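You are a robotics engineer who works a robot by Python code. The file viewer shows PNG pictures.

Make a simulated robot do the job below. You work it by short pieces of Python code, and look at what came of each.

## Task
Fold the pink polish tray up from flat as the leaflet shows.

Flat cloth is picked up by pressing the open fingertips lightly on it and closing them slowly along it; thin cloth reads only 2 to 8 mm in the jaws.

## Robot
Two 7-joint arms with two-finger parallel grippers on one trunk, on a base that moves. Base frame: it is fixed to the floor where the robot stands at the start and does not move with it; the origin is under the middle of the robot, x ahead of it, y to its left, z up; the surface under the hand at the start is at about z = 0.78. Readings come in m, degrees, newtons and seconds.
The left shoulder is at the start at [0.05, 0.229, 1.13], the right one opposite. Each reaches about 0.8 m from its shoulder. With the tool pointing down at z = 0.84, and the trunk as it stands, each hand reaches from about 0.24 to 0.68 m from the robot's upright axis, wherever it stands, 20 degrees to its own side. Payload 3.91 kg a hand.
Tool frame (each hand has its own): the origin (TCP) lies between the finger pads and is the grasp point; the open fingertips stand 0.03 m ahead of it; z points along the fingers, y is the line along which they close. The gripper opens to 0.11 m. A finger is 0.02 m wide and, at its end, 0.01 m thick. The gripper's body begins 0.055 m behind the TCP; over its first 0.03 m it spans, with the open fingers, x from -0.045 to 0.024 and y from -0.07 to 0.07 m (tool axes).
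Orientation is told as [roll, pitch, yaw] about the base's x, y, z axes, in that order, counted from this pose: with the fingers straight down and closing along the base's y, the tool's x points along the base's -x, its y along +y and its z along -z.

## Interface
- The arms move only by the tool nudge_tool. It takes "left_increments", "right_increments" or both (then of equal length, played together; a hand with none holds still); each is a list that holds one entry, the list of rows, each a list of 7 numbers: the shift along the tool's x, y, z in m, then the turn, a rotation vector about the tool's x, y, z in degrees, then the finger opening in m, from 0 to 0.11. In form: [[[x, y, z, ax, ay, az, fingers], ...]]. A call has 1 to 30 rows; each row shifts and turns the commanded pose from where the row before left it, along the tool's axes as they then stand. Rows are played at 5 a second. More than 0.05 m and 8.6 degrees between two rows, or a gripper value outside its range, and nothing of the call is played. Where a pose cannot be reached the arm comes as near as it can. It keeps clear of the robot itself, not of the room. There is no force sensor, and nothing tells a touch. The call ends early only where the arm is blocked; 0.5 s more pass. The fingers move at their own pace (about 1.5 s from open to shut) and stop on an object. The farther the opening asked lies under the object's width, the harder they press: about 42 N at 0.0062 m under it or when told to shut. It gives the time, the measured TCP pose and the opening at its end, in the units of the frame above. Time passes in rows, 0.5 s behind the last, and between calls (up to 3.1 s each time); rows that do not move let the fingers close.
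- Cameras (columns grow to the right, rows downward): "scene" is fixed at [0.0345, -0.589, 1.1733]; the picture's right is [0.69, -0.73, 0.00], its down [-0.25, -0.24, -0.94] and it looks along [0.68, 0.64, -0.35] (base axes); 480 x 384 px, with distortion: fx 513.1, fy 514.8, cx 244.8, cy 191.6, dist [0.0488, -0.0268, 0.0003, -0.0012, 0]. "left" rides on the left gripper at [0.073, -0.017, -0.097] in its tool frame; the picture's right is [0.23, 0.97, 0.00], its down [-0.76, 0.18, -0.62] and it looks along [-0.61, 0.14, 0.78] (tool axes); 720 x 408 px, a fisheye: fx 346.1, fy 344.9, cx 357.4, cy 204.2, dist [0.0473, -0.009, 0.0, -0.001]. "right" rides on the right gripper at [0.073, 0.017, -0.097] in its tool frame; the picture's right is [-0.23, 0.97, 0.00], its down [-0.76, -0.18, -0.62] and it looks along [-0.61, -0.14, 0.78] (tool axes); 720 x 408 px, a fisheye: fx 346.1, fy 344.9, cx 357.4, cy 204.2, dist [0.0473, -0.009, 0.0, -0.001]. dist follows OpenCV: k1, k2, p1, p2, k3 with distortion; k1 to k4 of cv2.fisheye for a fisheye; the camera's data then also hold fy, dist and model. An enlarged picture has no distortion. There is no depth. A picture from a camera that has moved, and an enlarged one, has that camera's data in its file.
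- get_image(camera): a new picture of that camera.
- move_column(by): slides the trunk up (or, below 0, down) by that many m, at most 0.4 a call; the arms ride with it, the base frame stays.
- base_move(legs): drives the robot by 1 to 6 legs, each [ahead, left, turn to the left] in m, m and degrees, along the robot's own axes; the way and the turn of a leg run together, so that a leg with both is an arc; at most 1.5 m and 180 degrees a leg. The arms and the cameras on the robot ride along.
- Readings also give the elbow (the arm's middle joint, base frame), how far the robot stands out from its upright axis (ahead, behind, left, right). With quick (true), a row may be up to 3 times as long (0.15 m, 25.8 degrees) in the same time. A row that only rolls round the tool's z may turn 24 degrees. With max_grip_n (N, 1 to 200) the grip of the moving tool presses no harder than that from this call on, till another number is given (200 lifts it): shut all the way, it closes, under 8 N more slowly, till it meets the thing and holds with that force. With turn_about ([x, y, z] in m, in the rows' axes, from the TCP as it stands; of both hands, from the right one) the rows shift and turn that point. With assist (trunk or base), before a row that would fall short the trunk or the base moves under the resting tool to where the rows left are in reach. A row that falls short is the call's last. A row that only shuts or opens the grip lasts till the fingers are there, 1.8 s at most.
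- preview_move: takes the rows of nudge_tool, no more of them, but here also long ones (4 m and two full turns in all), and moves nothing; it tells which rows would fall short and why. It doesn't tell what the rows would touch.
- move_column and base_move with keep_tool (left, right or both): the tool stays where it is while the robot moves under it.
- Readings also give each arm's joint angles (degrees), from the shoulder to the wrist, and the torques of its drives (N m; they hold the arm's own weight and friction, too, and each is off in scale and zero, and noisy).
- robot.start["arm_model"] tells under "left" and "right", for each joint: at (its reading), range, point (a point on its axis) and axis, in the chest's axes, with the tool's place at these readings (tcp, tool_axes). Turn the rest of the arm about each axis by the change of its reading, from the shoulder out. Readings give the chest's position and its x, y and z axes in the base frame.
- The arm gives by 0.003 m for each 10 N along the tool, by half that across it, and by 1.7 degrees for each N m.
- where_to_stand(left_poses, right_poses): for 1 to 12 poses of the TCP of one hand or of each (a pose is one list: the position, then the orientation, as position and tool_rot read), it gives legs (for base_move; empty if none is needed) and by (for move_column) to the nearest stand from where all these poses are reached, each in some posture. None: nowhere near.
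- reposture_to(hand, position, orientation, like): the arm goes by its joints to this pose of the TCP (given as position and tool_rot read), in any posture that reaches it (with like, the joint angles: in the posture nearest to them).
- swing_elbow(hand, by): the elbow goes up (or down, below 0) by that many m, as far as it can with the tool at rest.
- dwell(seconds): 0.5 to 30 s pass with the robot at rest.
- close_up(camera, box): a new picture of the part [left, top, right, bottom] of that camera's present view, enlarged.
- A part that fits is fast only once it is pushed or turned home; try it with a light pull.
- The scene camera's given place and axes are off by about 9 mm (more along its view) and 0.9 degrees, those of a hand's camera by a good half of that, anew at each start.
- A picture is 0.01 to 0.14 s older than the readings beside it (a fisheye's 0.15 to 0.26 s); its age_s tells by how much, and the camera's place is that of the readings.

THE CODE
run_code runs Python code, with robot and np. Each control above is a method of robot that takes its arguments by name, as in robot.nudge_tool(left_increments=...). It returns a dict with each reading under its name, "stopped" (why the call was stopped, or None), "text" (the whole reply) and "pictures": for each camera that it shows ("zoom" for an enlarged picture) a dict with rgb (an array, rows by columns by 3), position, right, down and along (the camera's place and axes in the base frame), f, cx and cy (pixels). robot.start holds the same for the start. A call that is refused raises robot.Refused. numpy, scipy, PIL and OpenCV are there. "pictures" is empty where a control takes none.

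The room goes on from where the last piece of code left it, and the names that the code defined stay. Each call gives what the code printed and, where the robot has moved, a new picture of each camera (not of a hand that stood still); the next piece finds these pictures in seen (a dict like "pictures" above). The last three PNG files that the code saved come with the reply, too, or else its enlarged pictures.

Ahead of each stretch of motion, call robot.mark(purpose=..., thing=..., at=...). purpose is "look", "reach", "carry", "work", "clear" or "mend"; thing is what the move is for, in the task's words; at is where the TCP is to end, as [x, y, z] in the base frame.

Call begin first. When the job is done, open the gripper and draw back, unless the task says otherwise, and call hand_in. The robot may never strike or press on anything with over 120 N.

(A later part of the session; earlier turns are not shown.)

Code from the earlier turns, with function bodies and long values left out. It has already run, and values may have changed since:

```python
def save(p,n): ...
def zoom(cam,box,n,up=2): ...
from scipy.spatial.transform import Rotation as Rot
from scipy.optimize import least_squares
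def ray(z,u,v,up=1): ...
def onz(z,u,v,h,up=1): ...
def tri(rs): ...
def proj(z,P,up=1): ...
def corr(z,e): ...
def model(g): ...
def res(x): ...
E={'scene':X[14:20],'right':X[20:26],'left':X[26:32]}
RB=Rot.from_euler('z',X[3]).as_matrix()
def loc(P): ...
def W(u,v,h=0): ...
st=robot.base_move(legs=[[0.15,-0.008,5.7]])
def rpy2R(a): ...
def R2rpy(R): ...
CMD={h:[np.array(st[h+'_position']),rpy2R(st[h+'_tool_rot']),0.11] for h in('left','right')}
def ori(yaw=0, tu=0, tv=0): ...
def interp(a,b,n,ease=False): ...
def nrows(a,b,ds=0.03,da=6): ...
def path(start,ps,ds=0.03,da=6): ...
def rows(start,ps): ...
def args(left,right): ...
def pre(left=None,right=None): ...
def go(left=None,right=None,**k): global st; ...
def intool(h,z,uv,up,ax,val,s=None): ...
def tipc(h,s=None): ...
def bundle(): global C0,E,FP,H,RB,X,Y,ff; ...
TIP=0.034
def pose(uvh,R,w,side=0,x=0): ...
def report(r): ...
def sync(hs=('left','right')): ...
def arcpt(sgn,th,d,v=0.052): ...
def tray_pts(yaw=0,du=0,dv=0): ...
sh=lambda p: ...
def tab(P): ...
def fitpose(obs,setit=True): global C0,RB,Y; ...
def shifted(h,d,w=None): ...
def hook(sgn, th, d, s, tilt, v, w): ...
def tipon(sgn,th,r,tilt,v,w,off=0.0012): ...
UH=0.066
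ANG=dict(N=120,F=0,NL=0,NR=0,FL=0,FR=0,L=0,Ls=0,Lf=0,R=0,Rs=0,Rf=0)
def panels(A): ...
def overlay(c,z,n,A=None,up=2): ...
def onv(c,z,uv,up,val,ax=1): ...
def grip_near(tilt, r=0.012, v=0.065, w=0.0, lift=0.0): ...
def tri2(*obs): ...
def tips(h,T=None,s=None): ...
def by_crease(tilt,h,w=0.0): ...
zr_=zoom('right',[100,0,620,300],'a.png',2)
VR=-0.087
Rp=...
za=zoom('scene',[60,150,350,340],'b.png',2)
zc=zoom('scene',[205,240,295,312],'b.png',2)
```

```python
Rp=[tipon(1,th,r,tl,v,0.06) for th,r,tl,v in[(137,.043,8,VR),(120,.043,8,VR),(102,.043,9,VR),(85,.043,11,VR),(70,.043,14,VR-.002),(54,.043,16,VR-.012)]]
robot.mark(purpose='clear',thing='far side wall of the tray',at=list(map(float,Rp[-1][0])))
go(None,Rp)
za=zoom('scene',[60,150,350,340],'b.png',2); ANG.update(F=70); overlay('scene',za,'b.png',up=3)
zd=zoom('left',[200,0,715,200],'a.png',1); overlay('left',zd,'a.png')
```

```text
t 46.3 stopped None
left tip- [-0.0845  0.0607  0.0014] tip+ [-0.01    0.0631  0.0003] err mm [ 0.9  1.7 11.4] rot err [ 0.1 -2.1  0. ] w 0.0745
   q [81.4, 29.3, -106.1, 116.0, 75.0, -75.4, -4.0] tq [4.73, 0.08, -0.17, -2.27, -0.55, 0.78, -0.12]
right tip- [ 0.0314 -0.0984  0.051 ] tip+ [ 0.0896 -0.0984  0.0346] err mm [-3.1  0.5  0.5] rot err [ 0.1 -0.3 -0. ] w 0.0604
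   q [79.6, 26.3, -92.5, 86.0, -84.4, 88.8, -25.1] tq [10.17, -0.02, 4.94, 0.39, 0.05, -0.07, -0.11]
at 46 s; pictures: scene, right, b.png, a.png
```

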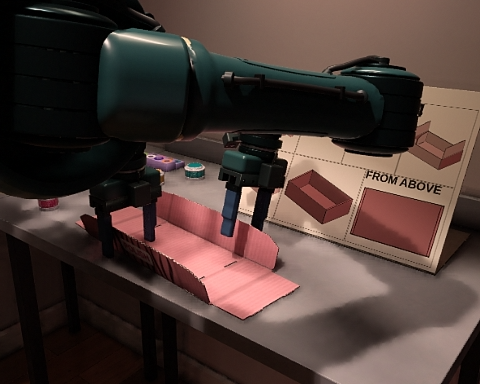

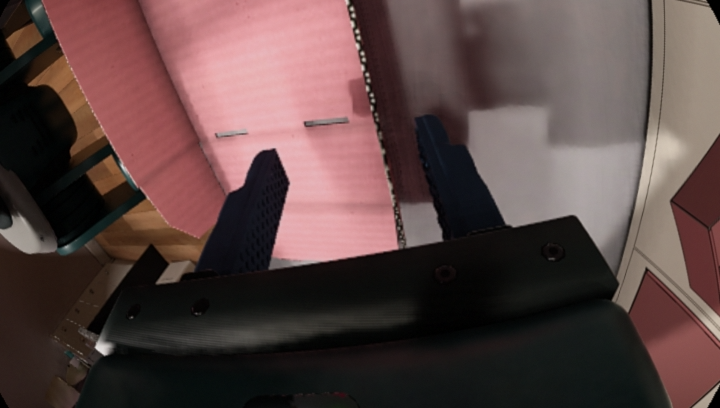

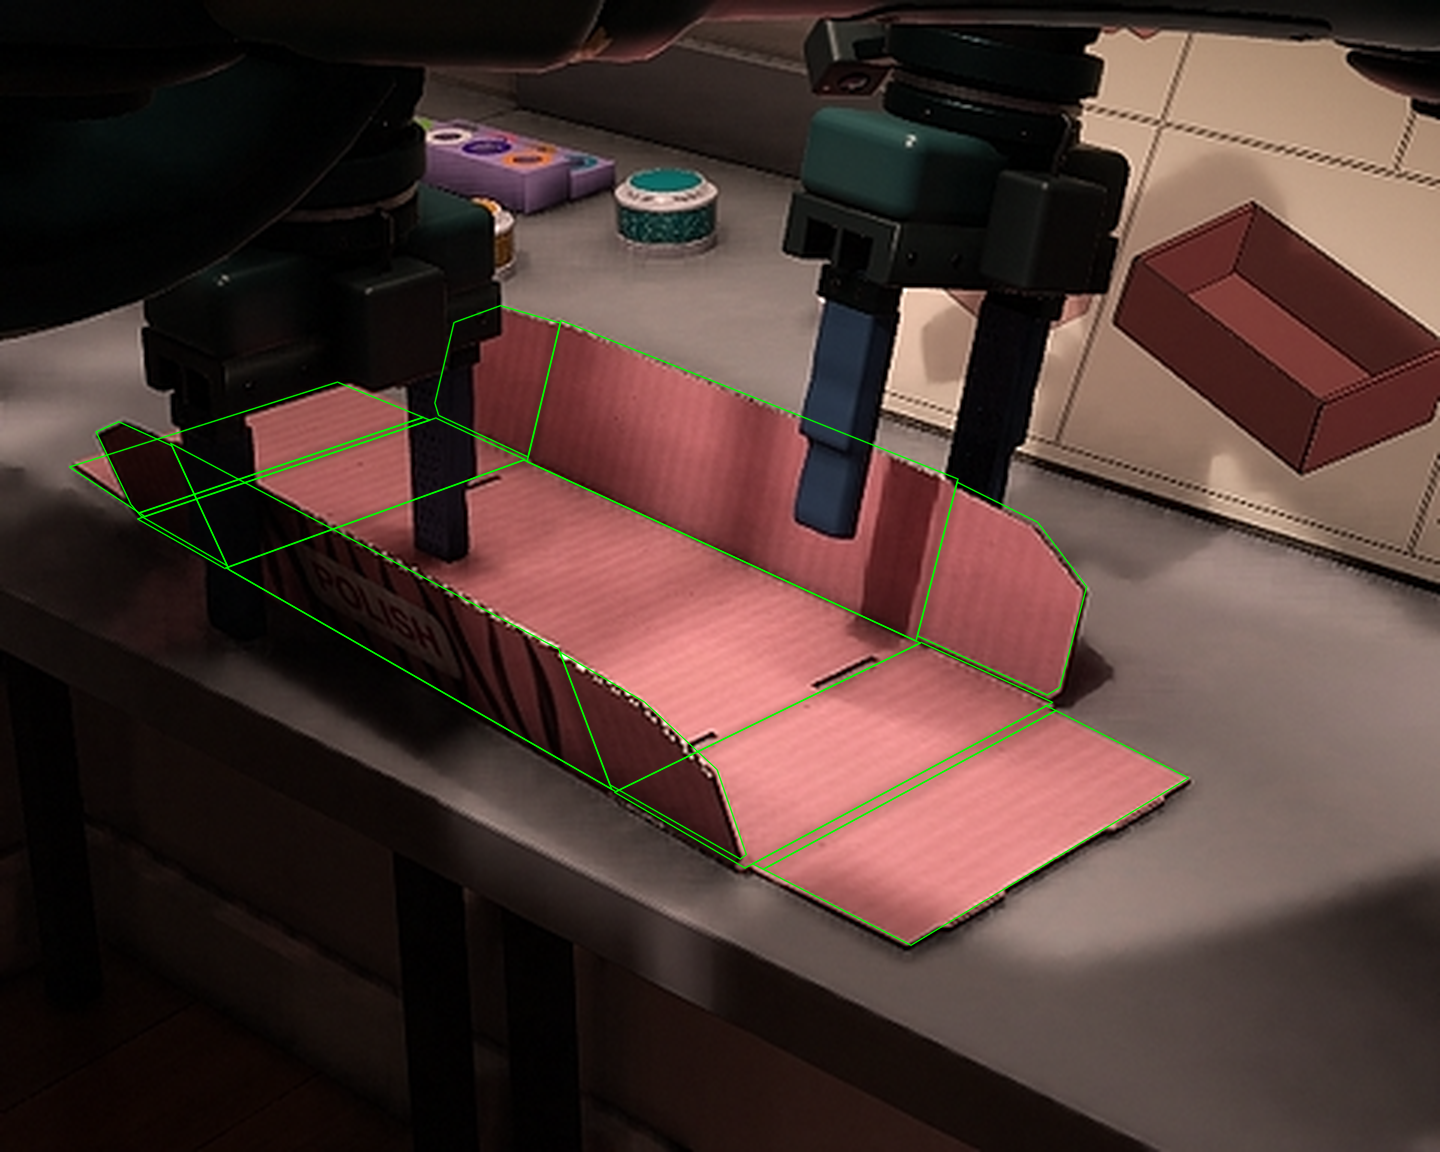

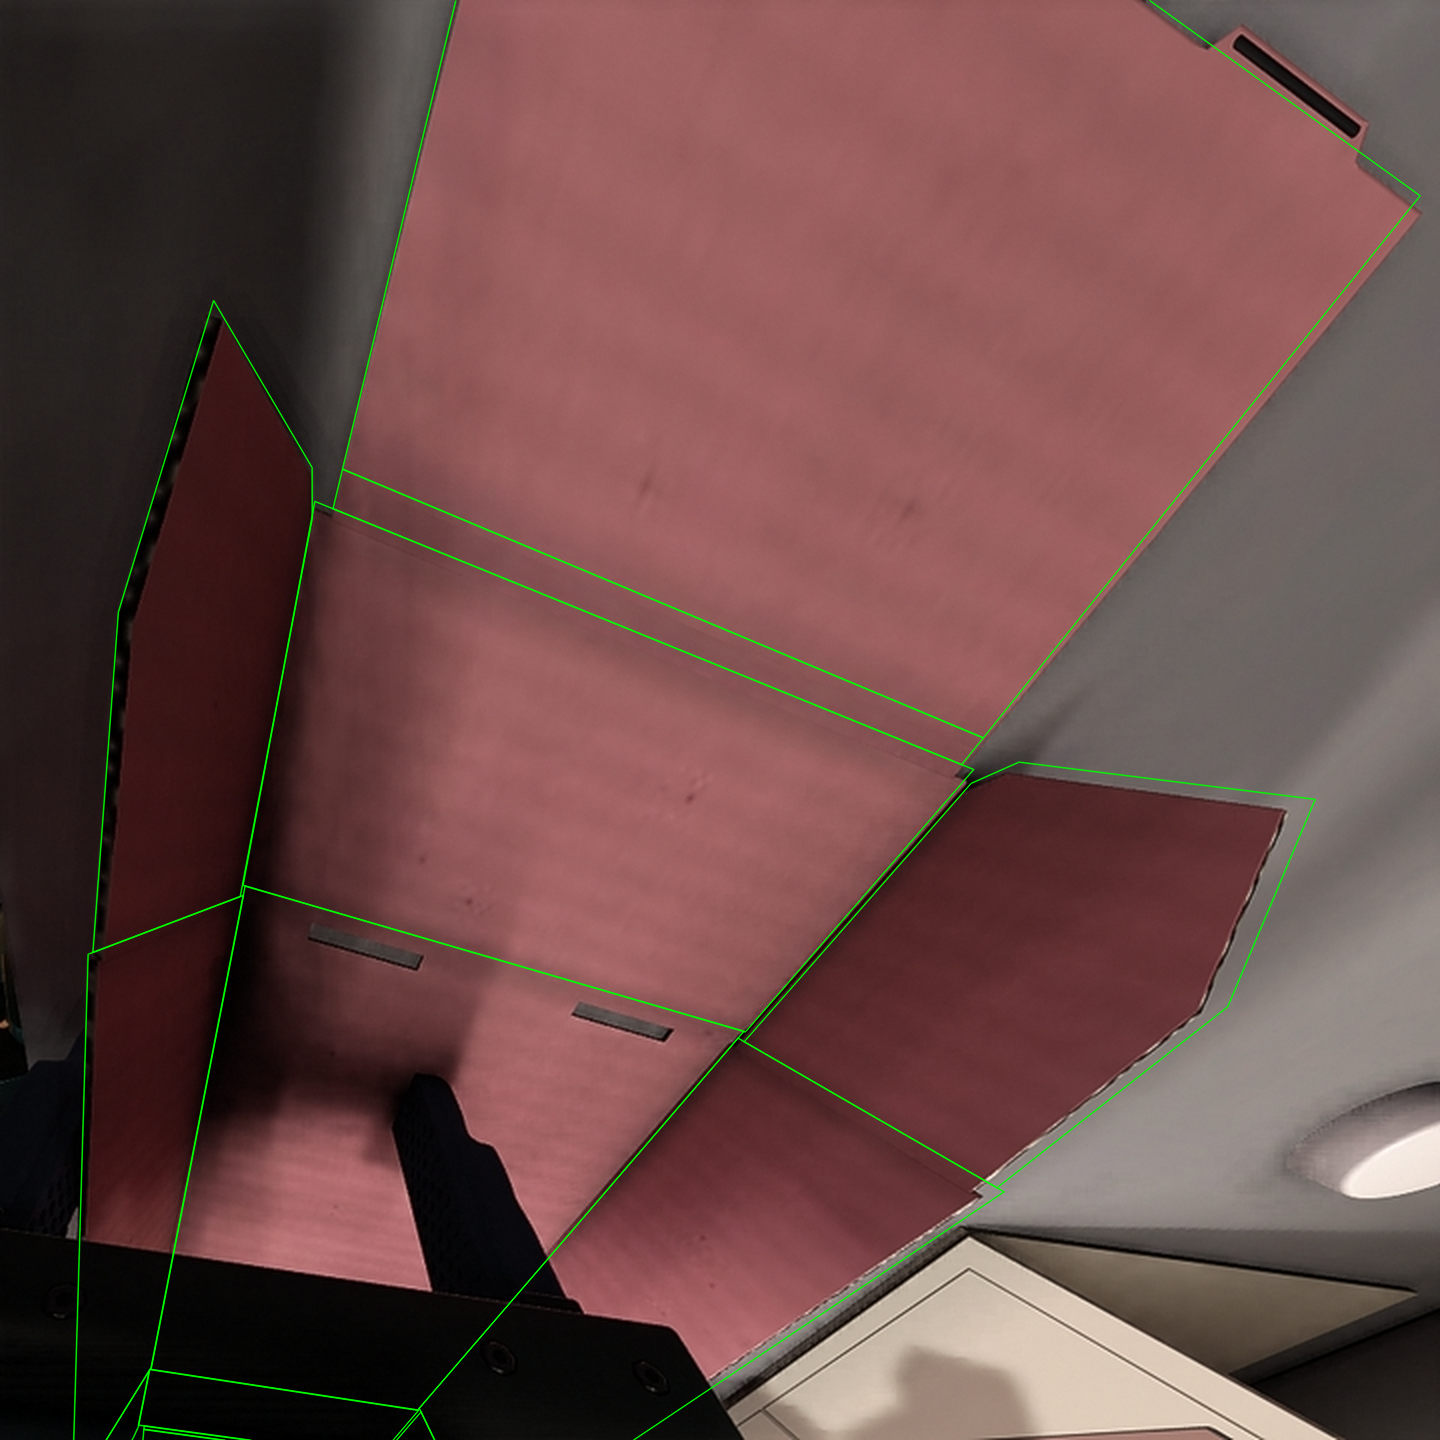

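```python
def wallpt(s,ang,p,n,v):
    t=np.radians(ang); d=np.array([s*np.cos(t),0,np.sin(t)]); nn=np.array([-s*np.sin(t),0,np.cos(t)])
    return np.array([s*UH,v,-0.00075])+d*p+nn*n
def wallgrip(s,ang,p,v,w,tv=0,n=0,lift=0):
    R=RB@Rot.from_rotvec(np.radians([0,s*(90-ang),0])).as_matrix()@RB.T@ori(-90,tv=tv)
    return pose(wallpt(s,ang,p,n,v)+[0,0,lift],R,w)
def earpose(s,sv,ang,n0,e0,p,w,tv=0):
    return wallgrip(s,ang,p,sv*(0.104+e0),w,tv,n0-w/2)
def earpush(a,l=0.04):
    t=np.radians(a); k=0.0008+0.01*abs(np.sin(t))+0.005*abs(np.cos(t))
    return l*np.sin(t)-k*np.cos(t)-0.005, l*np.cos(t)+k*np.sin(t)
def earfold(s,sv,ang,wend=0.017,tv=0,p=0.024):
    out=[earpose(s,sv,ang,*earpush(a),p,w,tv) for a,w in[(8,.026),(28,.038),(48,.05),(68,.06),(88,.066),(106,.066),(122,.06)]]
    out+=[earpose(s,sv,ang,n0,e0,p,w,tv) for n0,e0,w in[(.033,-.024,.049),(.027,-.033,.037),(.021,-.038,.026),(wend-.0008,-.040,wend),(wend-.0008,-.040,wend)]]
    return out
C0=W(0.0005,-0.0005)
sync(['right'])
Rp=interp(CMD['right'],wallgrip(1,72.5,0.022,-0.088,0.03,tv=-10),3)+[wallgrip(1,72.5,0.02,-0.088,w,tv=-10) for w in(0.015,0.0)]
a1=shifted('left',(-0.003,0,0.016)); a2=earpose(-1,1,78,0.022,-0.01,0.07,0.05); a3=earpose(-1,1,70,-0.016,0.03,0.068,0.026); a4=earpose(-1,1,70,-0.021,0.04,0.042,0.02); a5=earpose(-1,1,70,-0.018,0.04,0.025,0.02)
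Lp=[CMD['left']]*3+interp(CMD['left'],a1,2)+interp(a1,a2,3)+interp(a2,a3,2)+[a4,a5]
Lf=earfold(-1,1,72)
for x in Lp[4:]+Lf: print(loc(x[0]+x[1]@[0,-x[2]/2,TIP]),loc(x[0]+x[1]@[0,x[2]/2,TIP]))
r=robot.preview_move(**args(Lp+Lf,Rp)); print(r['text'])
```

```text
[-0.0904  0.0594  0.0075] [-0.0155  0.0618  0.0036]
[-0.0964  0.0711  0.0246] [-0.0298  0.0725  0.027 ]
[-0.1022  0.0826  0.0428] [-0.0443  0.0832  0.0499]
[-0.1079  0.094   0.0619] [-0.059   0.094   0.0723]
[-0.1182  0.114   0.0548] [-0.0817  0.114   0.0653]
[-0.1287  0.134   0.0488] [-0.1043  0.134   0.0577]
[-0.1189  0.144   0.0247] [-0.1001  0.144   0.0315]
[-0.1103  0.144   0.0097] [-0.0915  0.144   0.0166]
[-0.1043  0.1446  0.012 ] [-0.0796  0.1446  0.0201]
[-0.1048  0.144   0.0119] [-0.0686  0.144   0.0236]
[-0.1048  0.1394  0.0119] [-0.0573  0.1394  0.0273]
[-0.1042  0.1301  0.0121] [-0.0472  0.1301  0.0306]
[-0.1033  0.1164  0.0124] [-0.0405  0.1164  0.0328]
[-0.1013  0.1043  0.013 ] [-0.0385  0.1043  0.0334]
[-0.097   0.0929  0.0144] [-0.0399  0.0929  0.033 ]
[-0.0886  0.08    0.0171] [-0.042   0.08    0.0323]
[-0.0829  0.071   0.019 ] [-0.0477  0.071   0.0304]
[-0.0782  0.066   0.0205] [-0.0534  0.066   0.0286]
[-0.0742  0.064   0.0218] [-0.058   0.064   0.0271]
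[-0.0742  0.064   0.0218] [-0.058   0.064   0.0271]
left hand would fall short: row 9, 10 (row 9: joint 4 at its end (1 is at the shoulder); short by 0.009 m and 1.0 degrees; another posture of the arm reaches the last pose; with assist the robot looks for a place from which the rows are in reach)
at 46 s; pictures: scene
```

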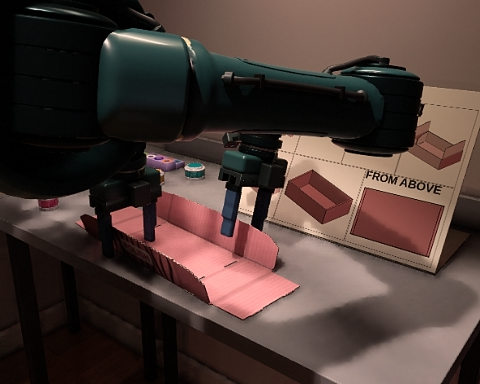

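```python
def earpose(s,sv,ang,n0,e0,p,w,tv=0,tilt=None):
    tilt=90-ang if tilt is None else tilt
    R=RB@Rot.from_rotvec(np.radians([0,s*tilt,0])).as_matrix()@RB.T@ori(-90,tv=tv)
    return pose(wallpt(s,ang,p,n0,sv*(0.104+e0)),R,w,-s)
def earfold(s,sv,ang,wend=0.017,tv=0,p=0.024,t0=10):
    t1=90-ang
    out=[earpose(s,sv,ang,*earpush(a),p,w,tv,t0+(t1-t0)*i/6) for i,(a,w) in enumerate([(8,.026),(28,.038),(48,.05),(68,.06),(88,.066),(106,.066),(122,.06)])]
    out+=[earpose(s,sv,ang,n0,e0,p,w,tv) for n0,e0,w in[(.033,-.024,.049),(.027,-.033,.037),(.021,-.038,.026),(wend-.0008,-.040,wend),(wend-.0008,-.040,wend)]]
    return out
a2=earpose(-1,1,78,0.022,-0.01,0.068,0.05,tilt=4); a3=earpose(-1,1,70,-0.016,0.03,0.066,0.024,tilt=7); a4=earpose(-1,1,70,-0.023,0.04,0.044,0.02,tilt=8); a5=earpose(-1,1,70,-0.022,0.04,0.026,0.02,tilt=9)
Lp=[CMD['left']]*3+interp(CMD['left'],a1,2)+interp(a1,a2,3)+interp(a2,a3,2)+[a4,a5]
Lf=earfold(-1,1,73)
r=robot.preview_move(**args(Lp+Lf,Rp)); print(r['text'])
if r['text'].startswith('every'):
    robot.mark(purpose='work',thing='near left ear of the tray',at=list(map(float,Lf[-1][0])))
    go(Lp+Lf[:5],Rp)
    za=zoom('scene',[60,150,350,340],'b.png',2)
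    zd=zoom('left',[200,0,715,260],'a.png',1)
```

```text
every row is in reach
t 50.1 stopped None
left tip- [-0.1028  0.118   0.0146] tip+ [-0.0388  0.1182  0.0318] err mm [ 0.9  1.5 -0.8] rot err [ 0.3 -0.3  0.3] w 0.0663
   q [82.7, 43.2, -111.3, 137.1, 51.4, -77.9, 5.8] tq [9.32, 0.55, 5.09, 1.44, -0.27, 0.07, -0.08]
right tip- [ 0.0721 -0.0878  0.0175] tip+ [ 0.0735 -0.0878  0.017 ] err mm [ 0.8  0.1 -1.1] rot err [ 0.1  0.1 -0.2] w 0.0015
   q [74.3, 28.6, -89.5, 81.8, -82.2, 81.8, -31.8] tq [9.22, 0.14, 4.27, 1.8, 0.12, -0.1, -0.17]
at 50 s; pictures: scene, right, left, b.png, a.png
```

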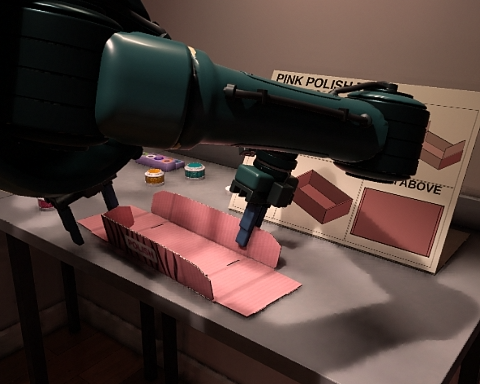

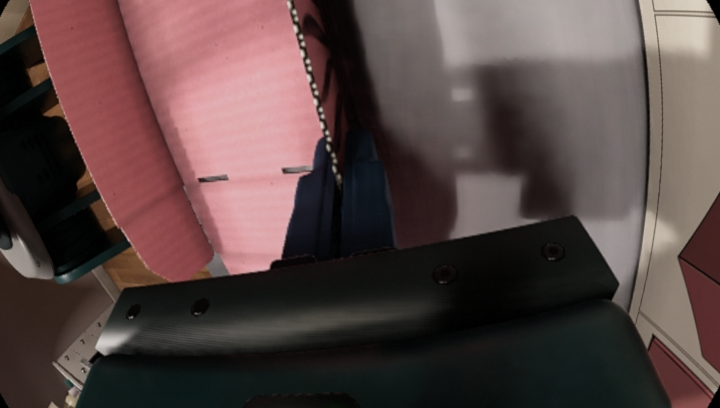

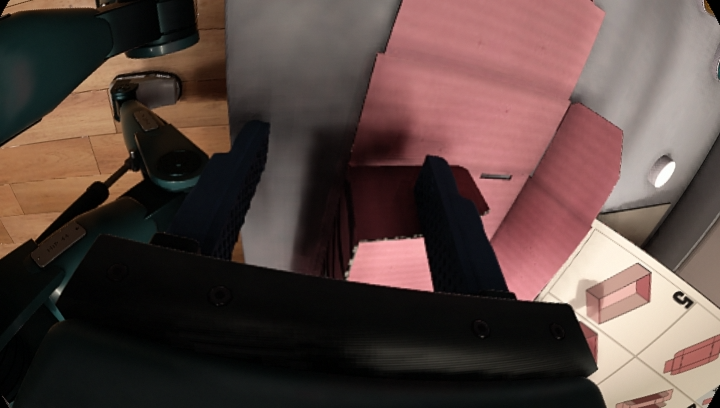

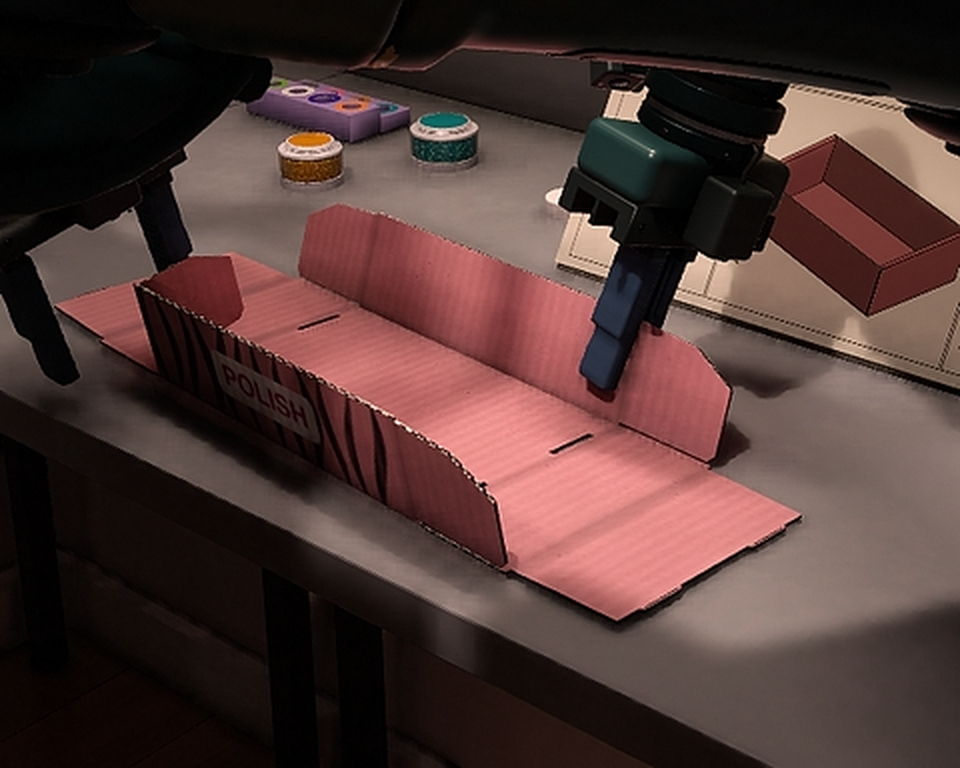

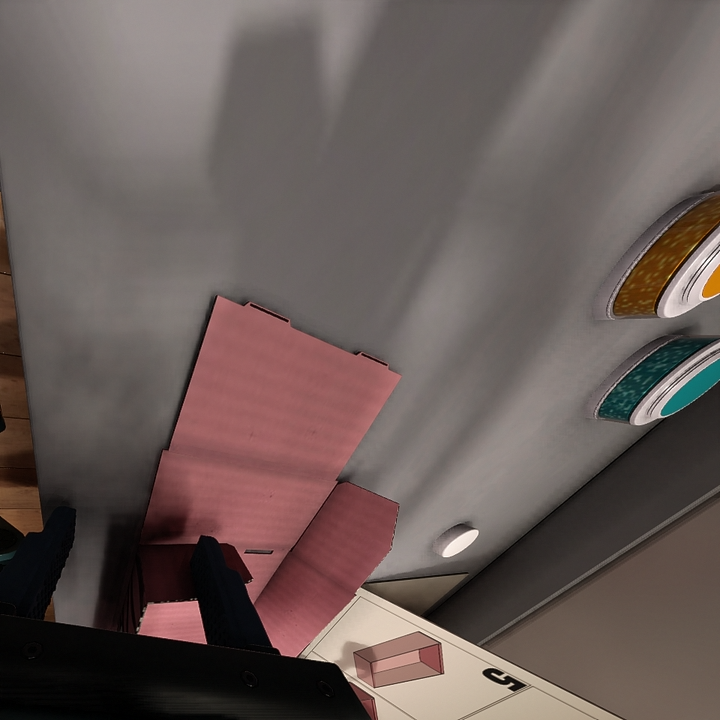

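```python
for n,a,b in[('LtN',(55,305),(217,295)),('LtF',(233,253),(401,374)),('eFL1',(307,218),(398,503))]:
    print(n,tri2(('scene',za,a,2),('left',zd,b,1)))
ANG.update(N=76,F=72.5,NL=88); overlay('scene',za,'b.png',up=3); overlay('left',seen['left'],'a.png')
```

```text
LtN (array([-0.0572,  0.2201,  0.0035]), array([0., 0.]))
LtF (array([0.0645, 0.2207, 0.0005]), array([0., 0.]))
eFL1 (array([0.0805, 0.1627, 0.0363]), array([0.9, 0.9]))
at 50 s; pictures: b.png, a.png
```

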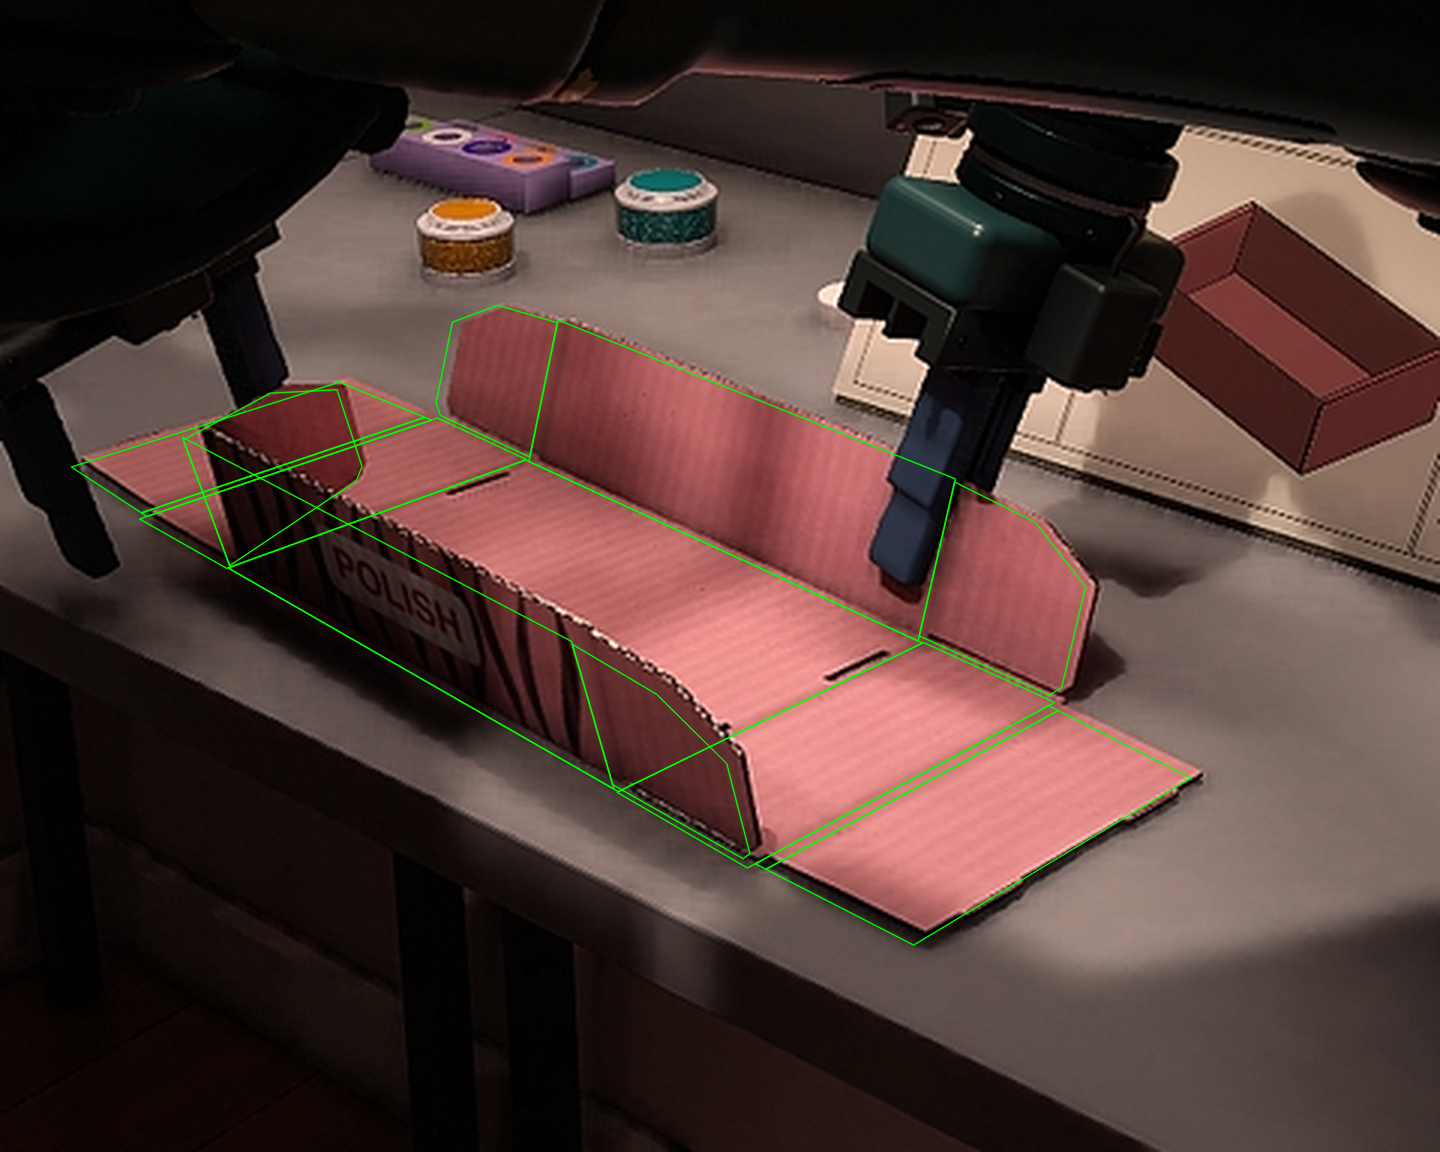

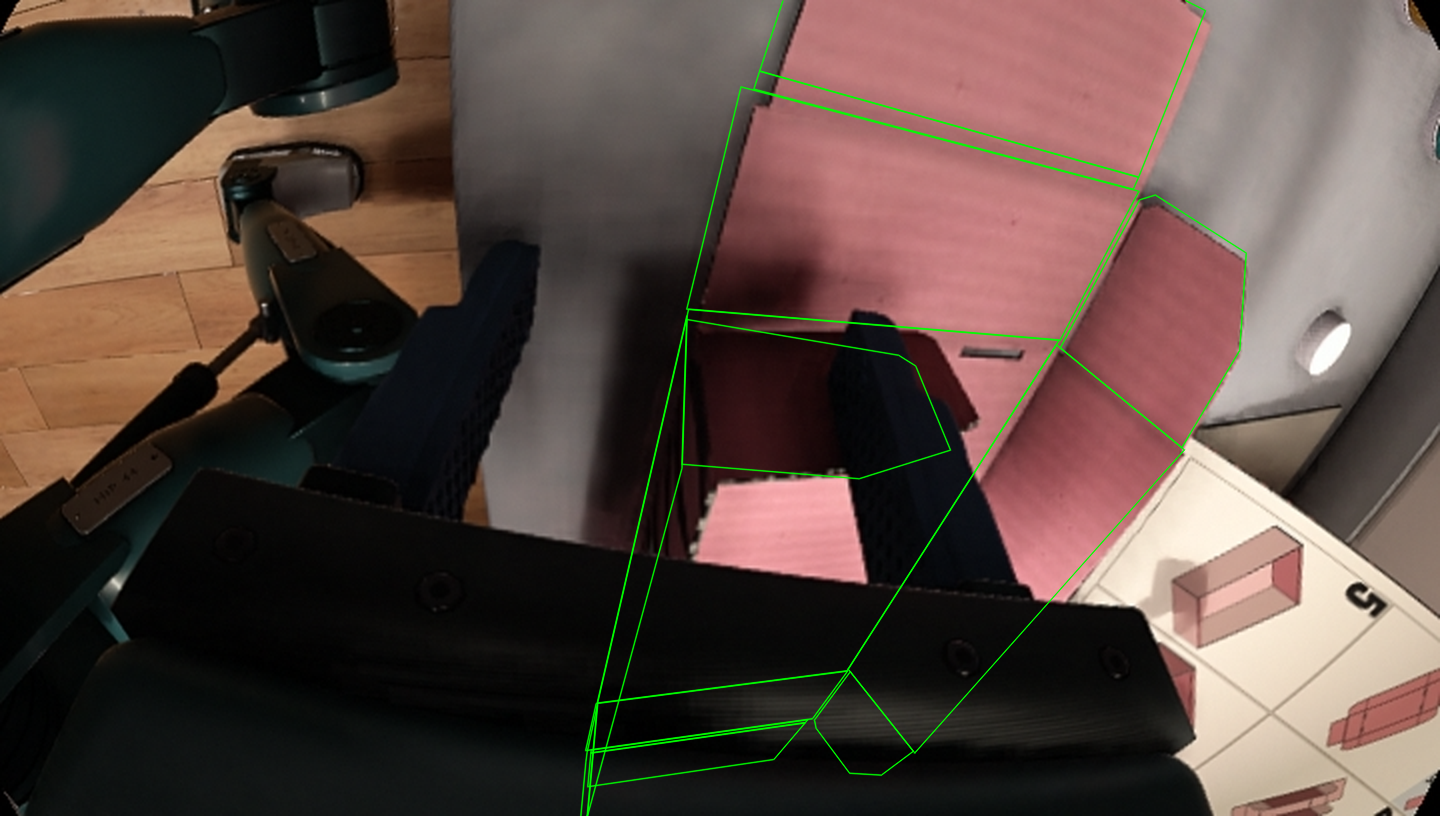

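```python
C0=W(0.0035,-0.0025)
def earrel(s,sv,ang,tv=0):
    return [earpose(s,sv,ang,n0,e0,p,w,tv) for n0,e0,p,w in[(.024,-.037,.026,.028),(.032,-.027,.031,.04),(.037,-.012,.042,.046),(.037,0.004,.058,.042),(.034,.016,.07,.034)]]
Lf=earfold(-1,1,73)[5:]+earrel(-1,1,73)
b3=earpose(1,1,72,-0.014,0.04,0.068,0.02,tilt=8)
Lp=Lf+interp(Lf[-1],b3,6,True)
Lq=[earpose(1,1,72,-0.02,0.04,0.046,0.02,tilt=9),earpose(1,1,72,-0.019,0.04,0.026,0.02,tilt=10)]+earfold(1,1,73)
r=robot.preview_move(**args(Lp+Lq[:12],None)); print(r['text'])
if r['text'].startswith('every'):
    robot.mark(purpose='work',thing='near left ear of the tray',at=list(map(float,Lf[5][0])))
    go(Lp)
    za=zoom('scene',[60,150,350,340],'b.png',2)
    ANG.update(N=67,NL=85); overlay('scene',za,'b.png',up=3); overlay('left',seen['left'],'a.png')
```

```text
every row is in reach
t 54.4 stopped None
left tip- [0.1027 0.1452 0.06  ] tip+ [0.1225 0.1452 0.0573] err mm [2.2 0.9 0.5] rot err [ 0.4 -0.3 -0.1] w 0.02
   q [86.1, 26.4, -98.0, 76.1, 94.0, -85.6, -46.3] tq [15.13, 0.6, 5.81, 0.19, 0.0, -0.08, 0.04]
right tip- [ 0.0683 -0.0851  0.0175] tip+ [ 0.0697 -0.0851  0.017 ] err mm [ 0.6  0.3 -1.1] rot err [0.1 0.2 0. ] w 0.0015
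   q [74.1, 28.4, -89.6, 81.6, -82.3, 81.6, -32.0] tq [8.83, 0.29, 4.72, 0.97, -0.07, -0.1, -0.07]
at 54 s; pictures: scene, left, b.png, a.png
```

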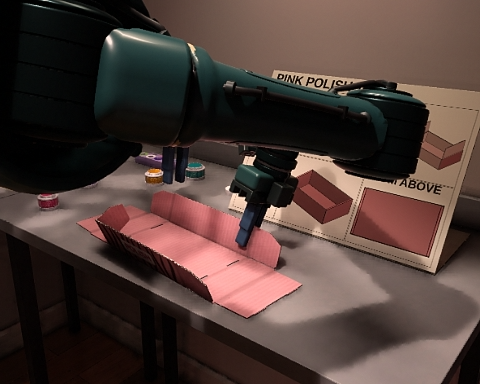

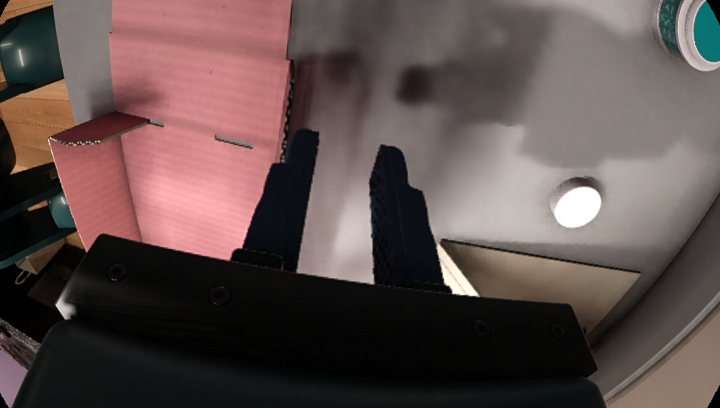

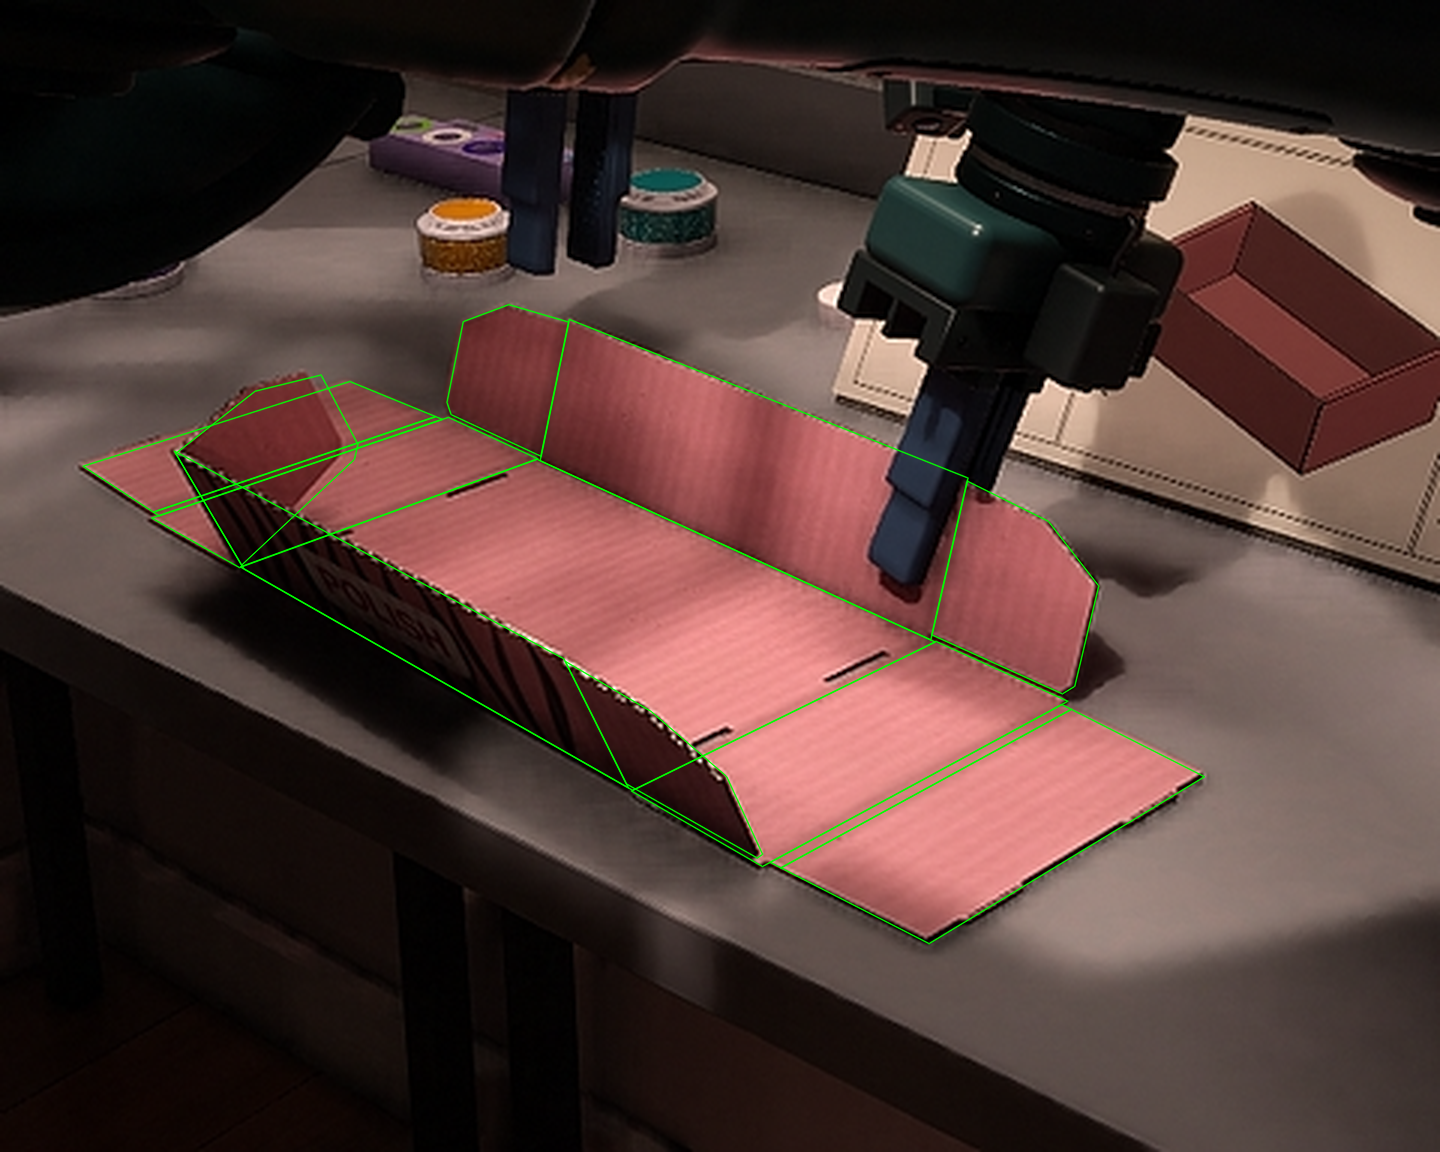

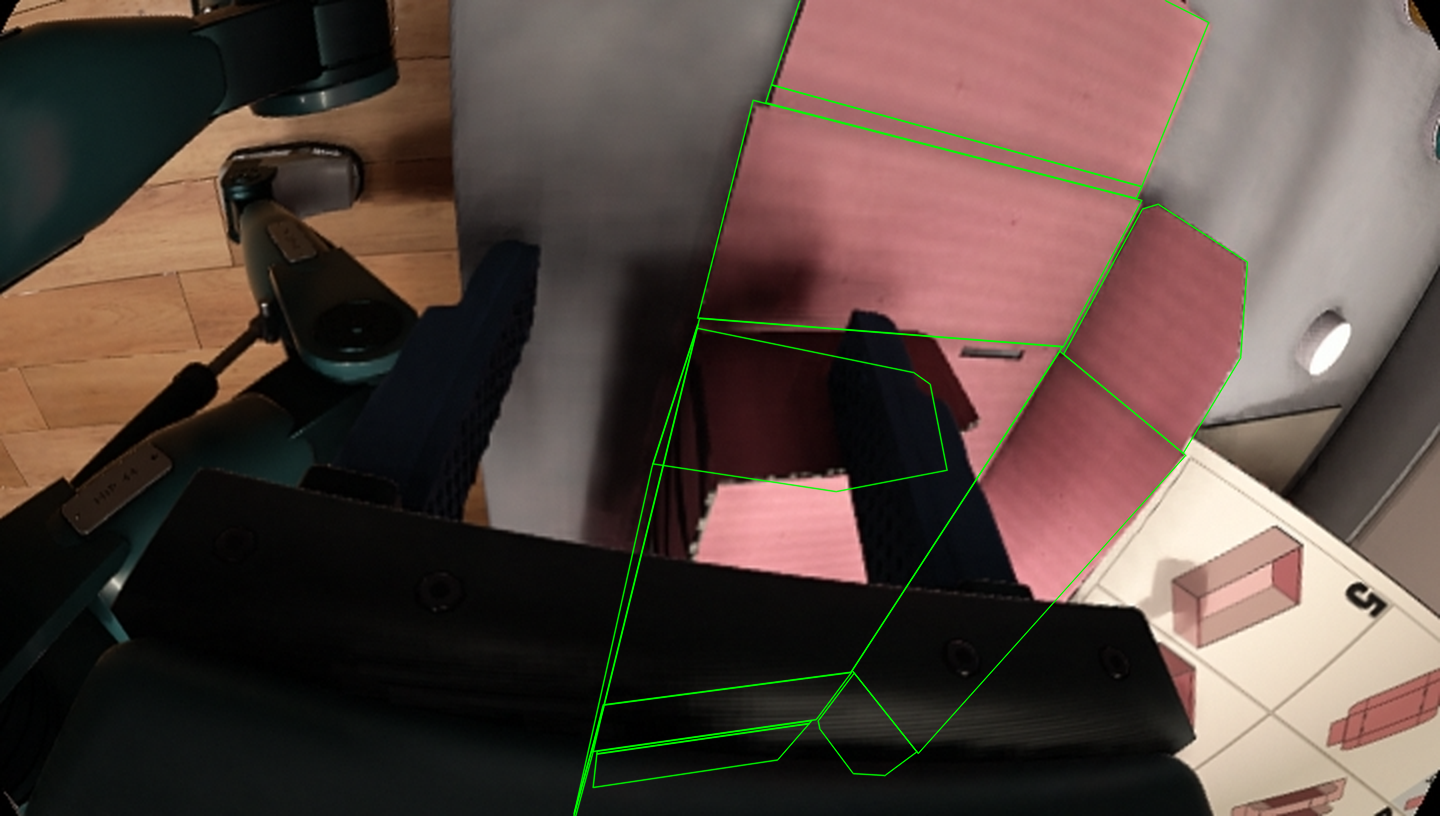

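```python
zd=zoom('left',[30,60,200,200],'a.png',1)
def fitang(keys,obs):
    # obs: (cam,pic,panel,vertex,uv,up)
    def res(x):
        A=dict(ANG); A.update(zip(keys,x)); P=panels(A)
        return np.concatenate([proj(corr(z,E[c]),W(*P[k][i]),up)[0]-uv for c,z,k,i,uv,up in obs])
    f=least_squares(res,[ANG[k] for k in keys]); ANG.update(zip(keys,f.x)); print(dict(zip(keys,f.x.round(1))),f.fun.round())
fitang(['N','NL'],[('scene',za,'NL',3,(305,374),3),('scene',za,'NL',4,(341,441),3),('scene',za,'N',2,(175,450),3),('left',seen['left'],'NL',4,(149,119),1),('left',seen['left'],'N',2,(49,139),1)])
overlay('left',zd,'a.png')
```

```text
{'N': np.float64(67.9), 'NL': np.float64(75.9)} [-1. -3. -1. -0.  1. -1.  2.  3.  2. -1.]
at 54 s; pictures: a.png
```

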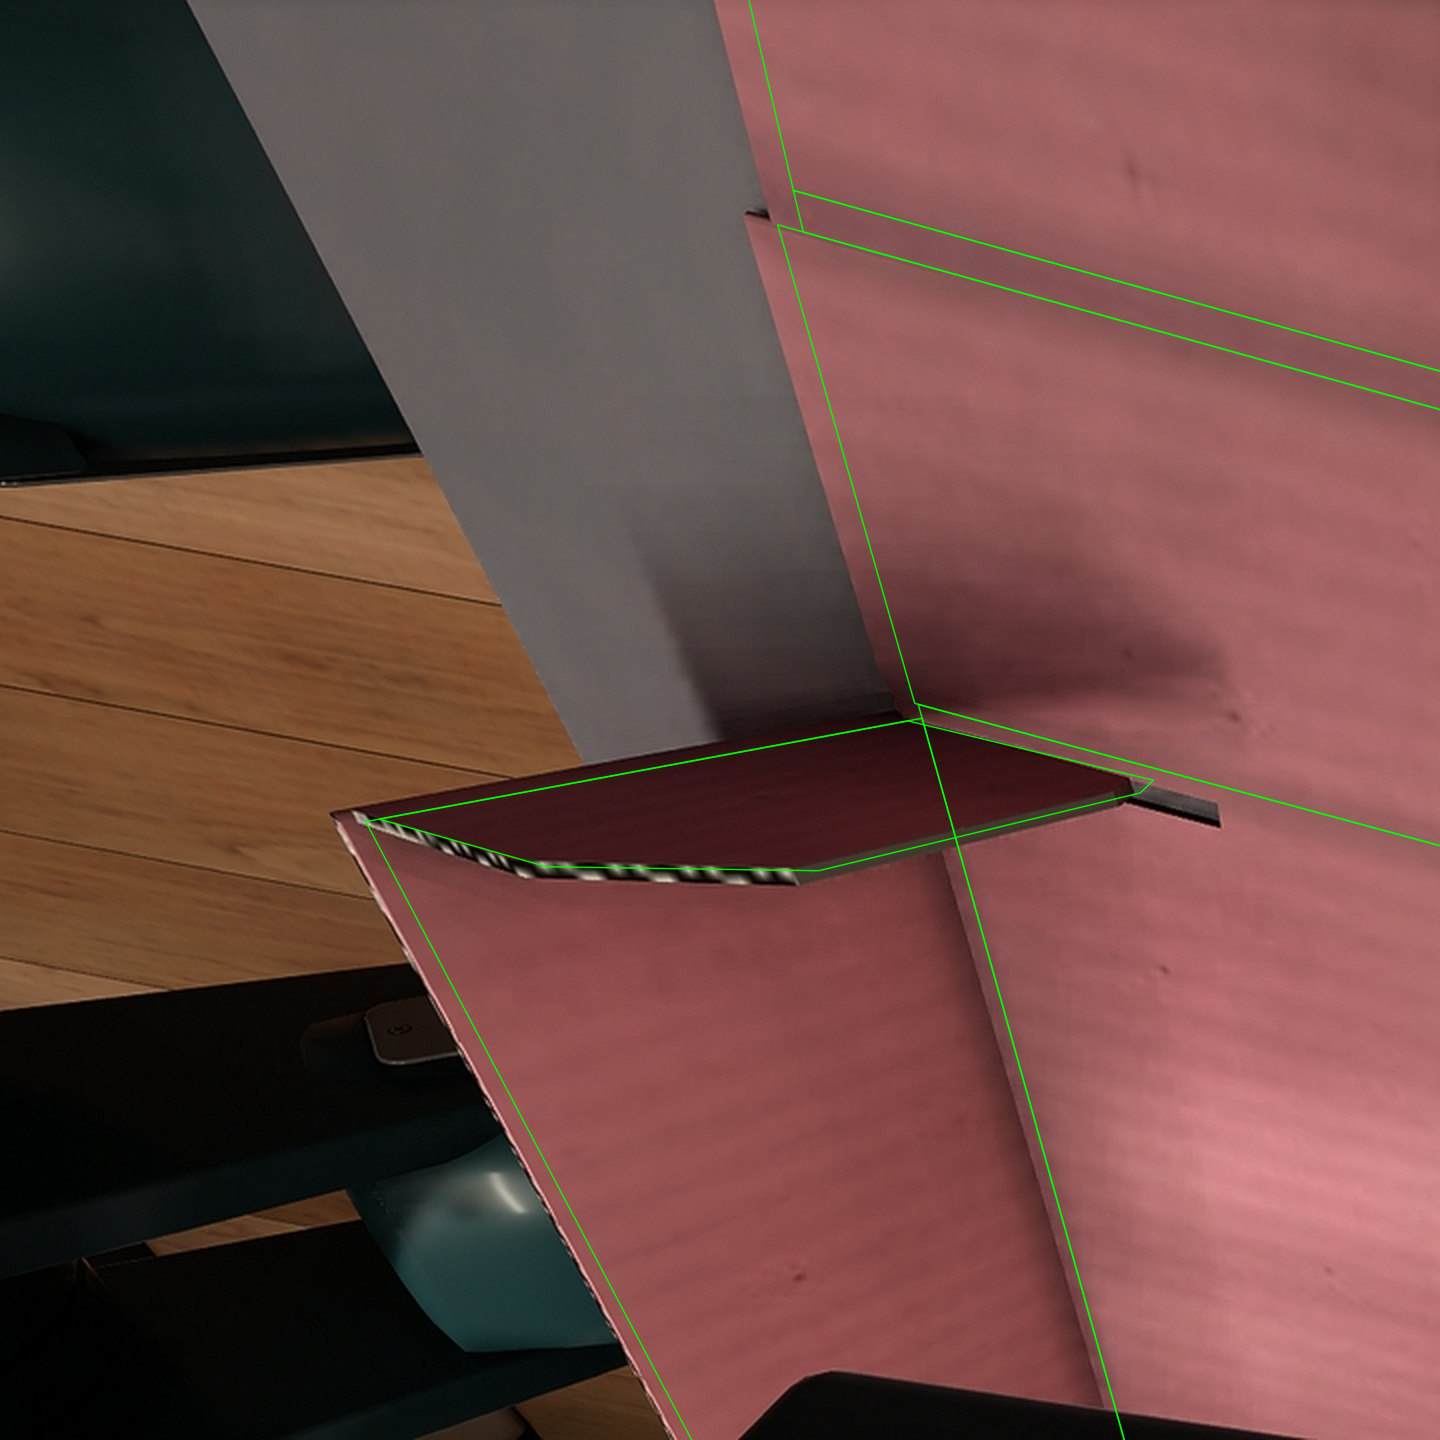

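```python
sync(['left'])
Lq=[earpose(1,1,72,-0.02,0.04,0.046,0.02,tilt=9),earpose(1,1,72,-0.018,0.04,0.026,0.02,tilt=10)]+earfold(1,1,73,wend=0.014)+earrel(1,1,73)[:4]
h1=earpose(1,1,73,0.042,-0.005,0.07,0.04,tilt=10)
h2=pose(wallpt(-1,68,0.066,0.004,0.072),ori(-90,tu=-10,tv=4),0.04)
Lq+=[h1]+interp(h1,h2,5,True)
Lg=interp(h2,wallgrip(-1,68,0.022,0.072,0.03,tv=8),3)+[wallgrip(-1,68,0.016,0.072,w,tv=8) for w in(0.016,0.0,0.0)]
print(len(Lq))
r=robot.preview_move(**args(Lq+Lg[:4],None)); print(r['text'])
if r['text'].startswith('every'):
    robot.mark(purpose='work',thing='far left ear of the tray',at=list(map(float,Lq[12][0])))
    go(Lq)
    za=zoom('scene',[60,150,350,340],'b.png',2)
    ANG.update(FL=79); overlay('scene',za,'b.png',up=3); overlay('left',st['pictures']['left'] if 'left' in st['pictures'] else robot.get_image(camera='left')['pictures']['left'],'a.png')
```

```text
24
every row is in reach
t 59.6 stopped None
left tip- [-0.1092  0.0726  0.0593] tip+ [-0.0698  0.073   0.0663] err mm [-2.6  1.1  0.8] rot err [-0.4 -0.2  0.1] w 0.04
   q [87.3, 37.1, -105.1, 137.6, 65.2, -77.5, 8.7] tq [9.58, -0.04, 5.26, 1.39, -0.11, -0.13, 0.05]
right tip- [ 0.0682 -0.0852  0.0175] tip+ [ 0.0696 -0.0852  0.017 ] err mm [ 0.5  0.2 -1.1] rot err [0.2 0.2 0. ] w 0.0015
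   q [73.8, 28.5, -88.8, 81.8, -82.6, 82.2, -31.9] tq [9.03, 0.61, 4.47, 1.66, -0.05, -0.3, -0.06]
at 60 s; pictures: scene, left, b.png, a.png
```

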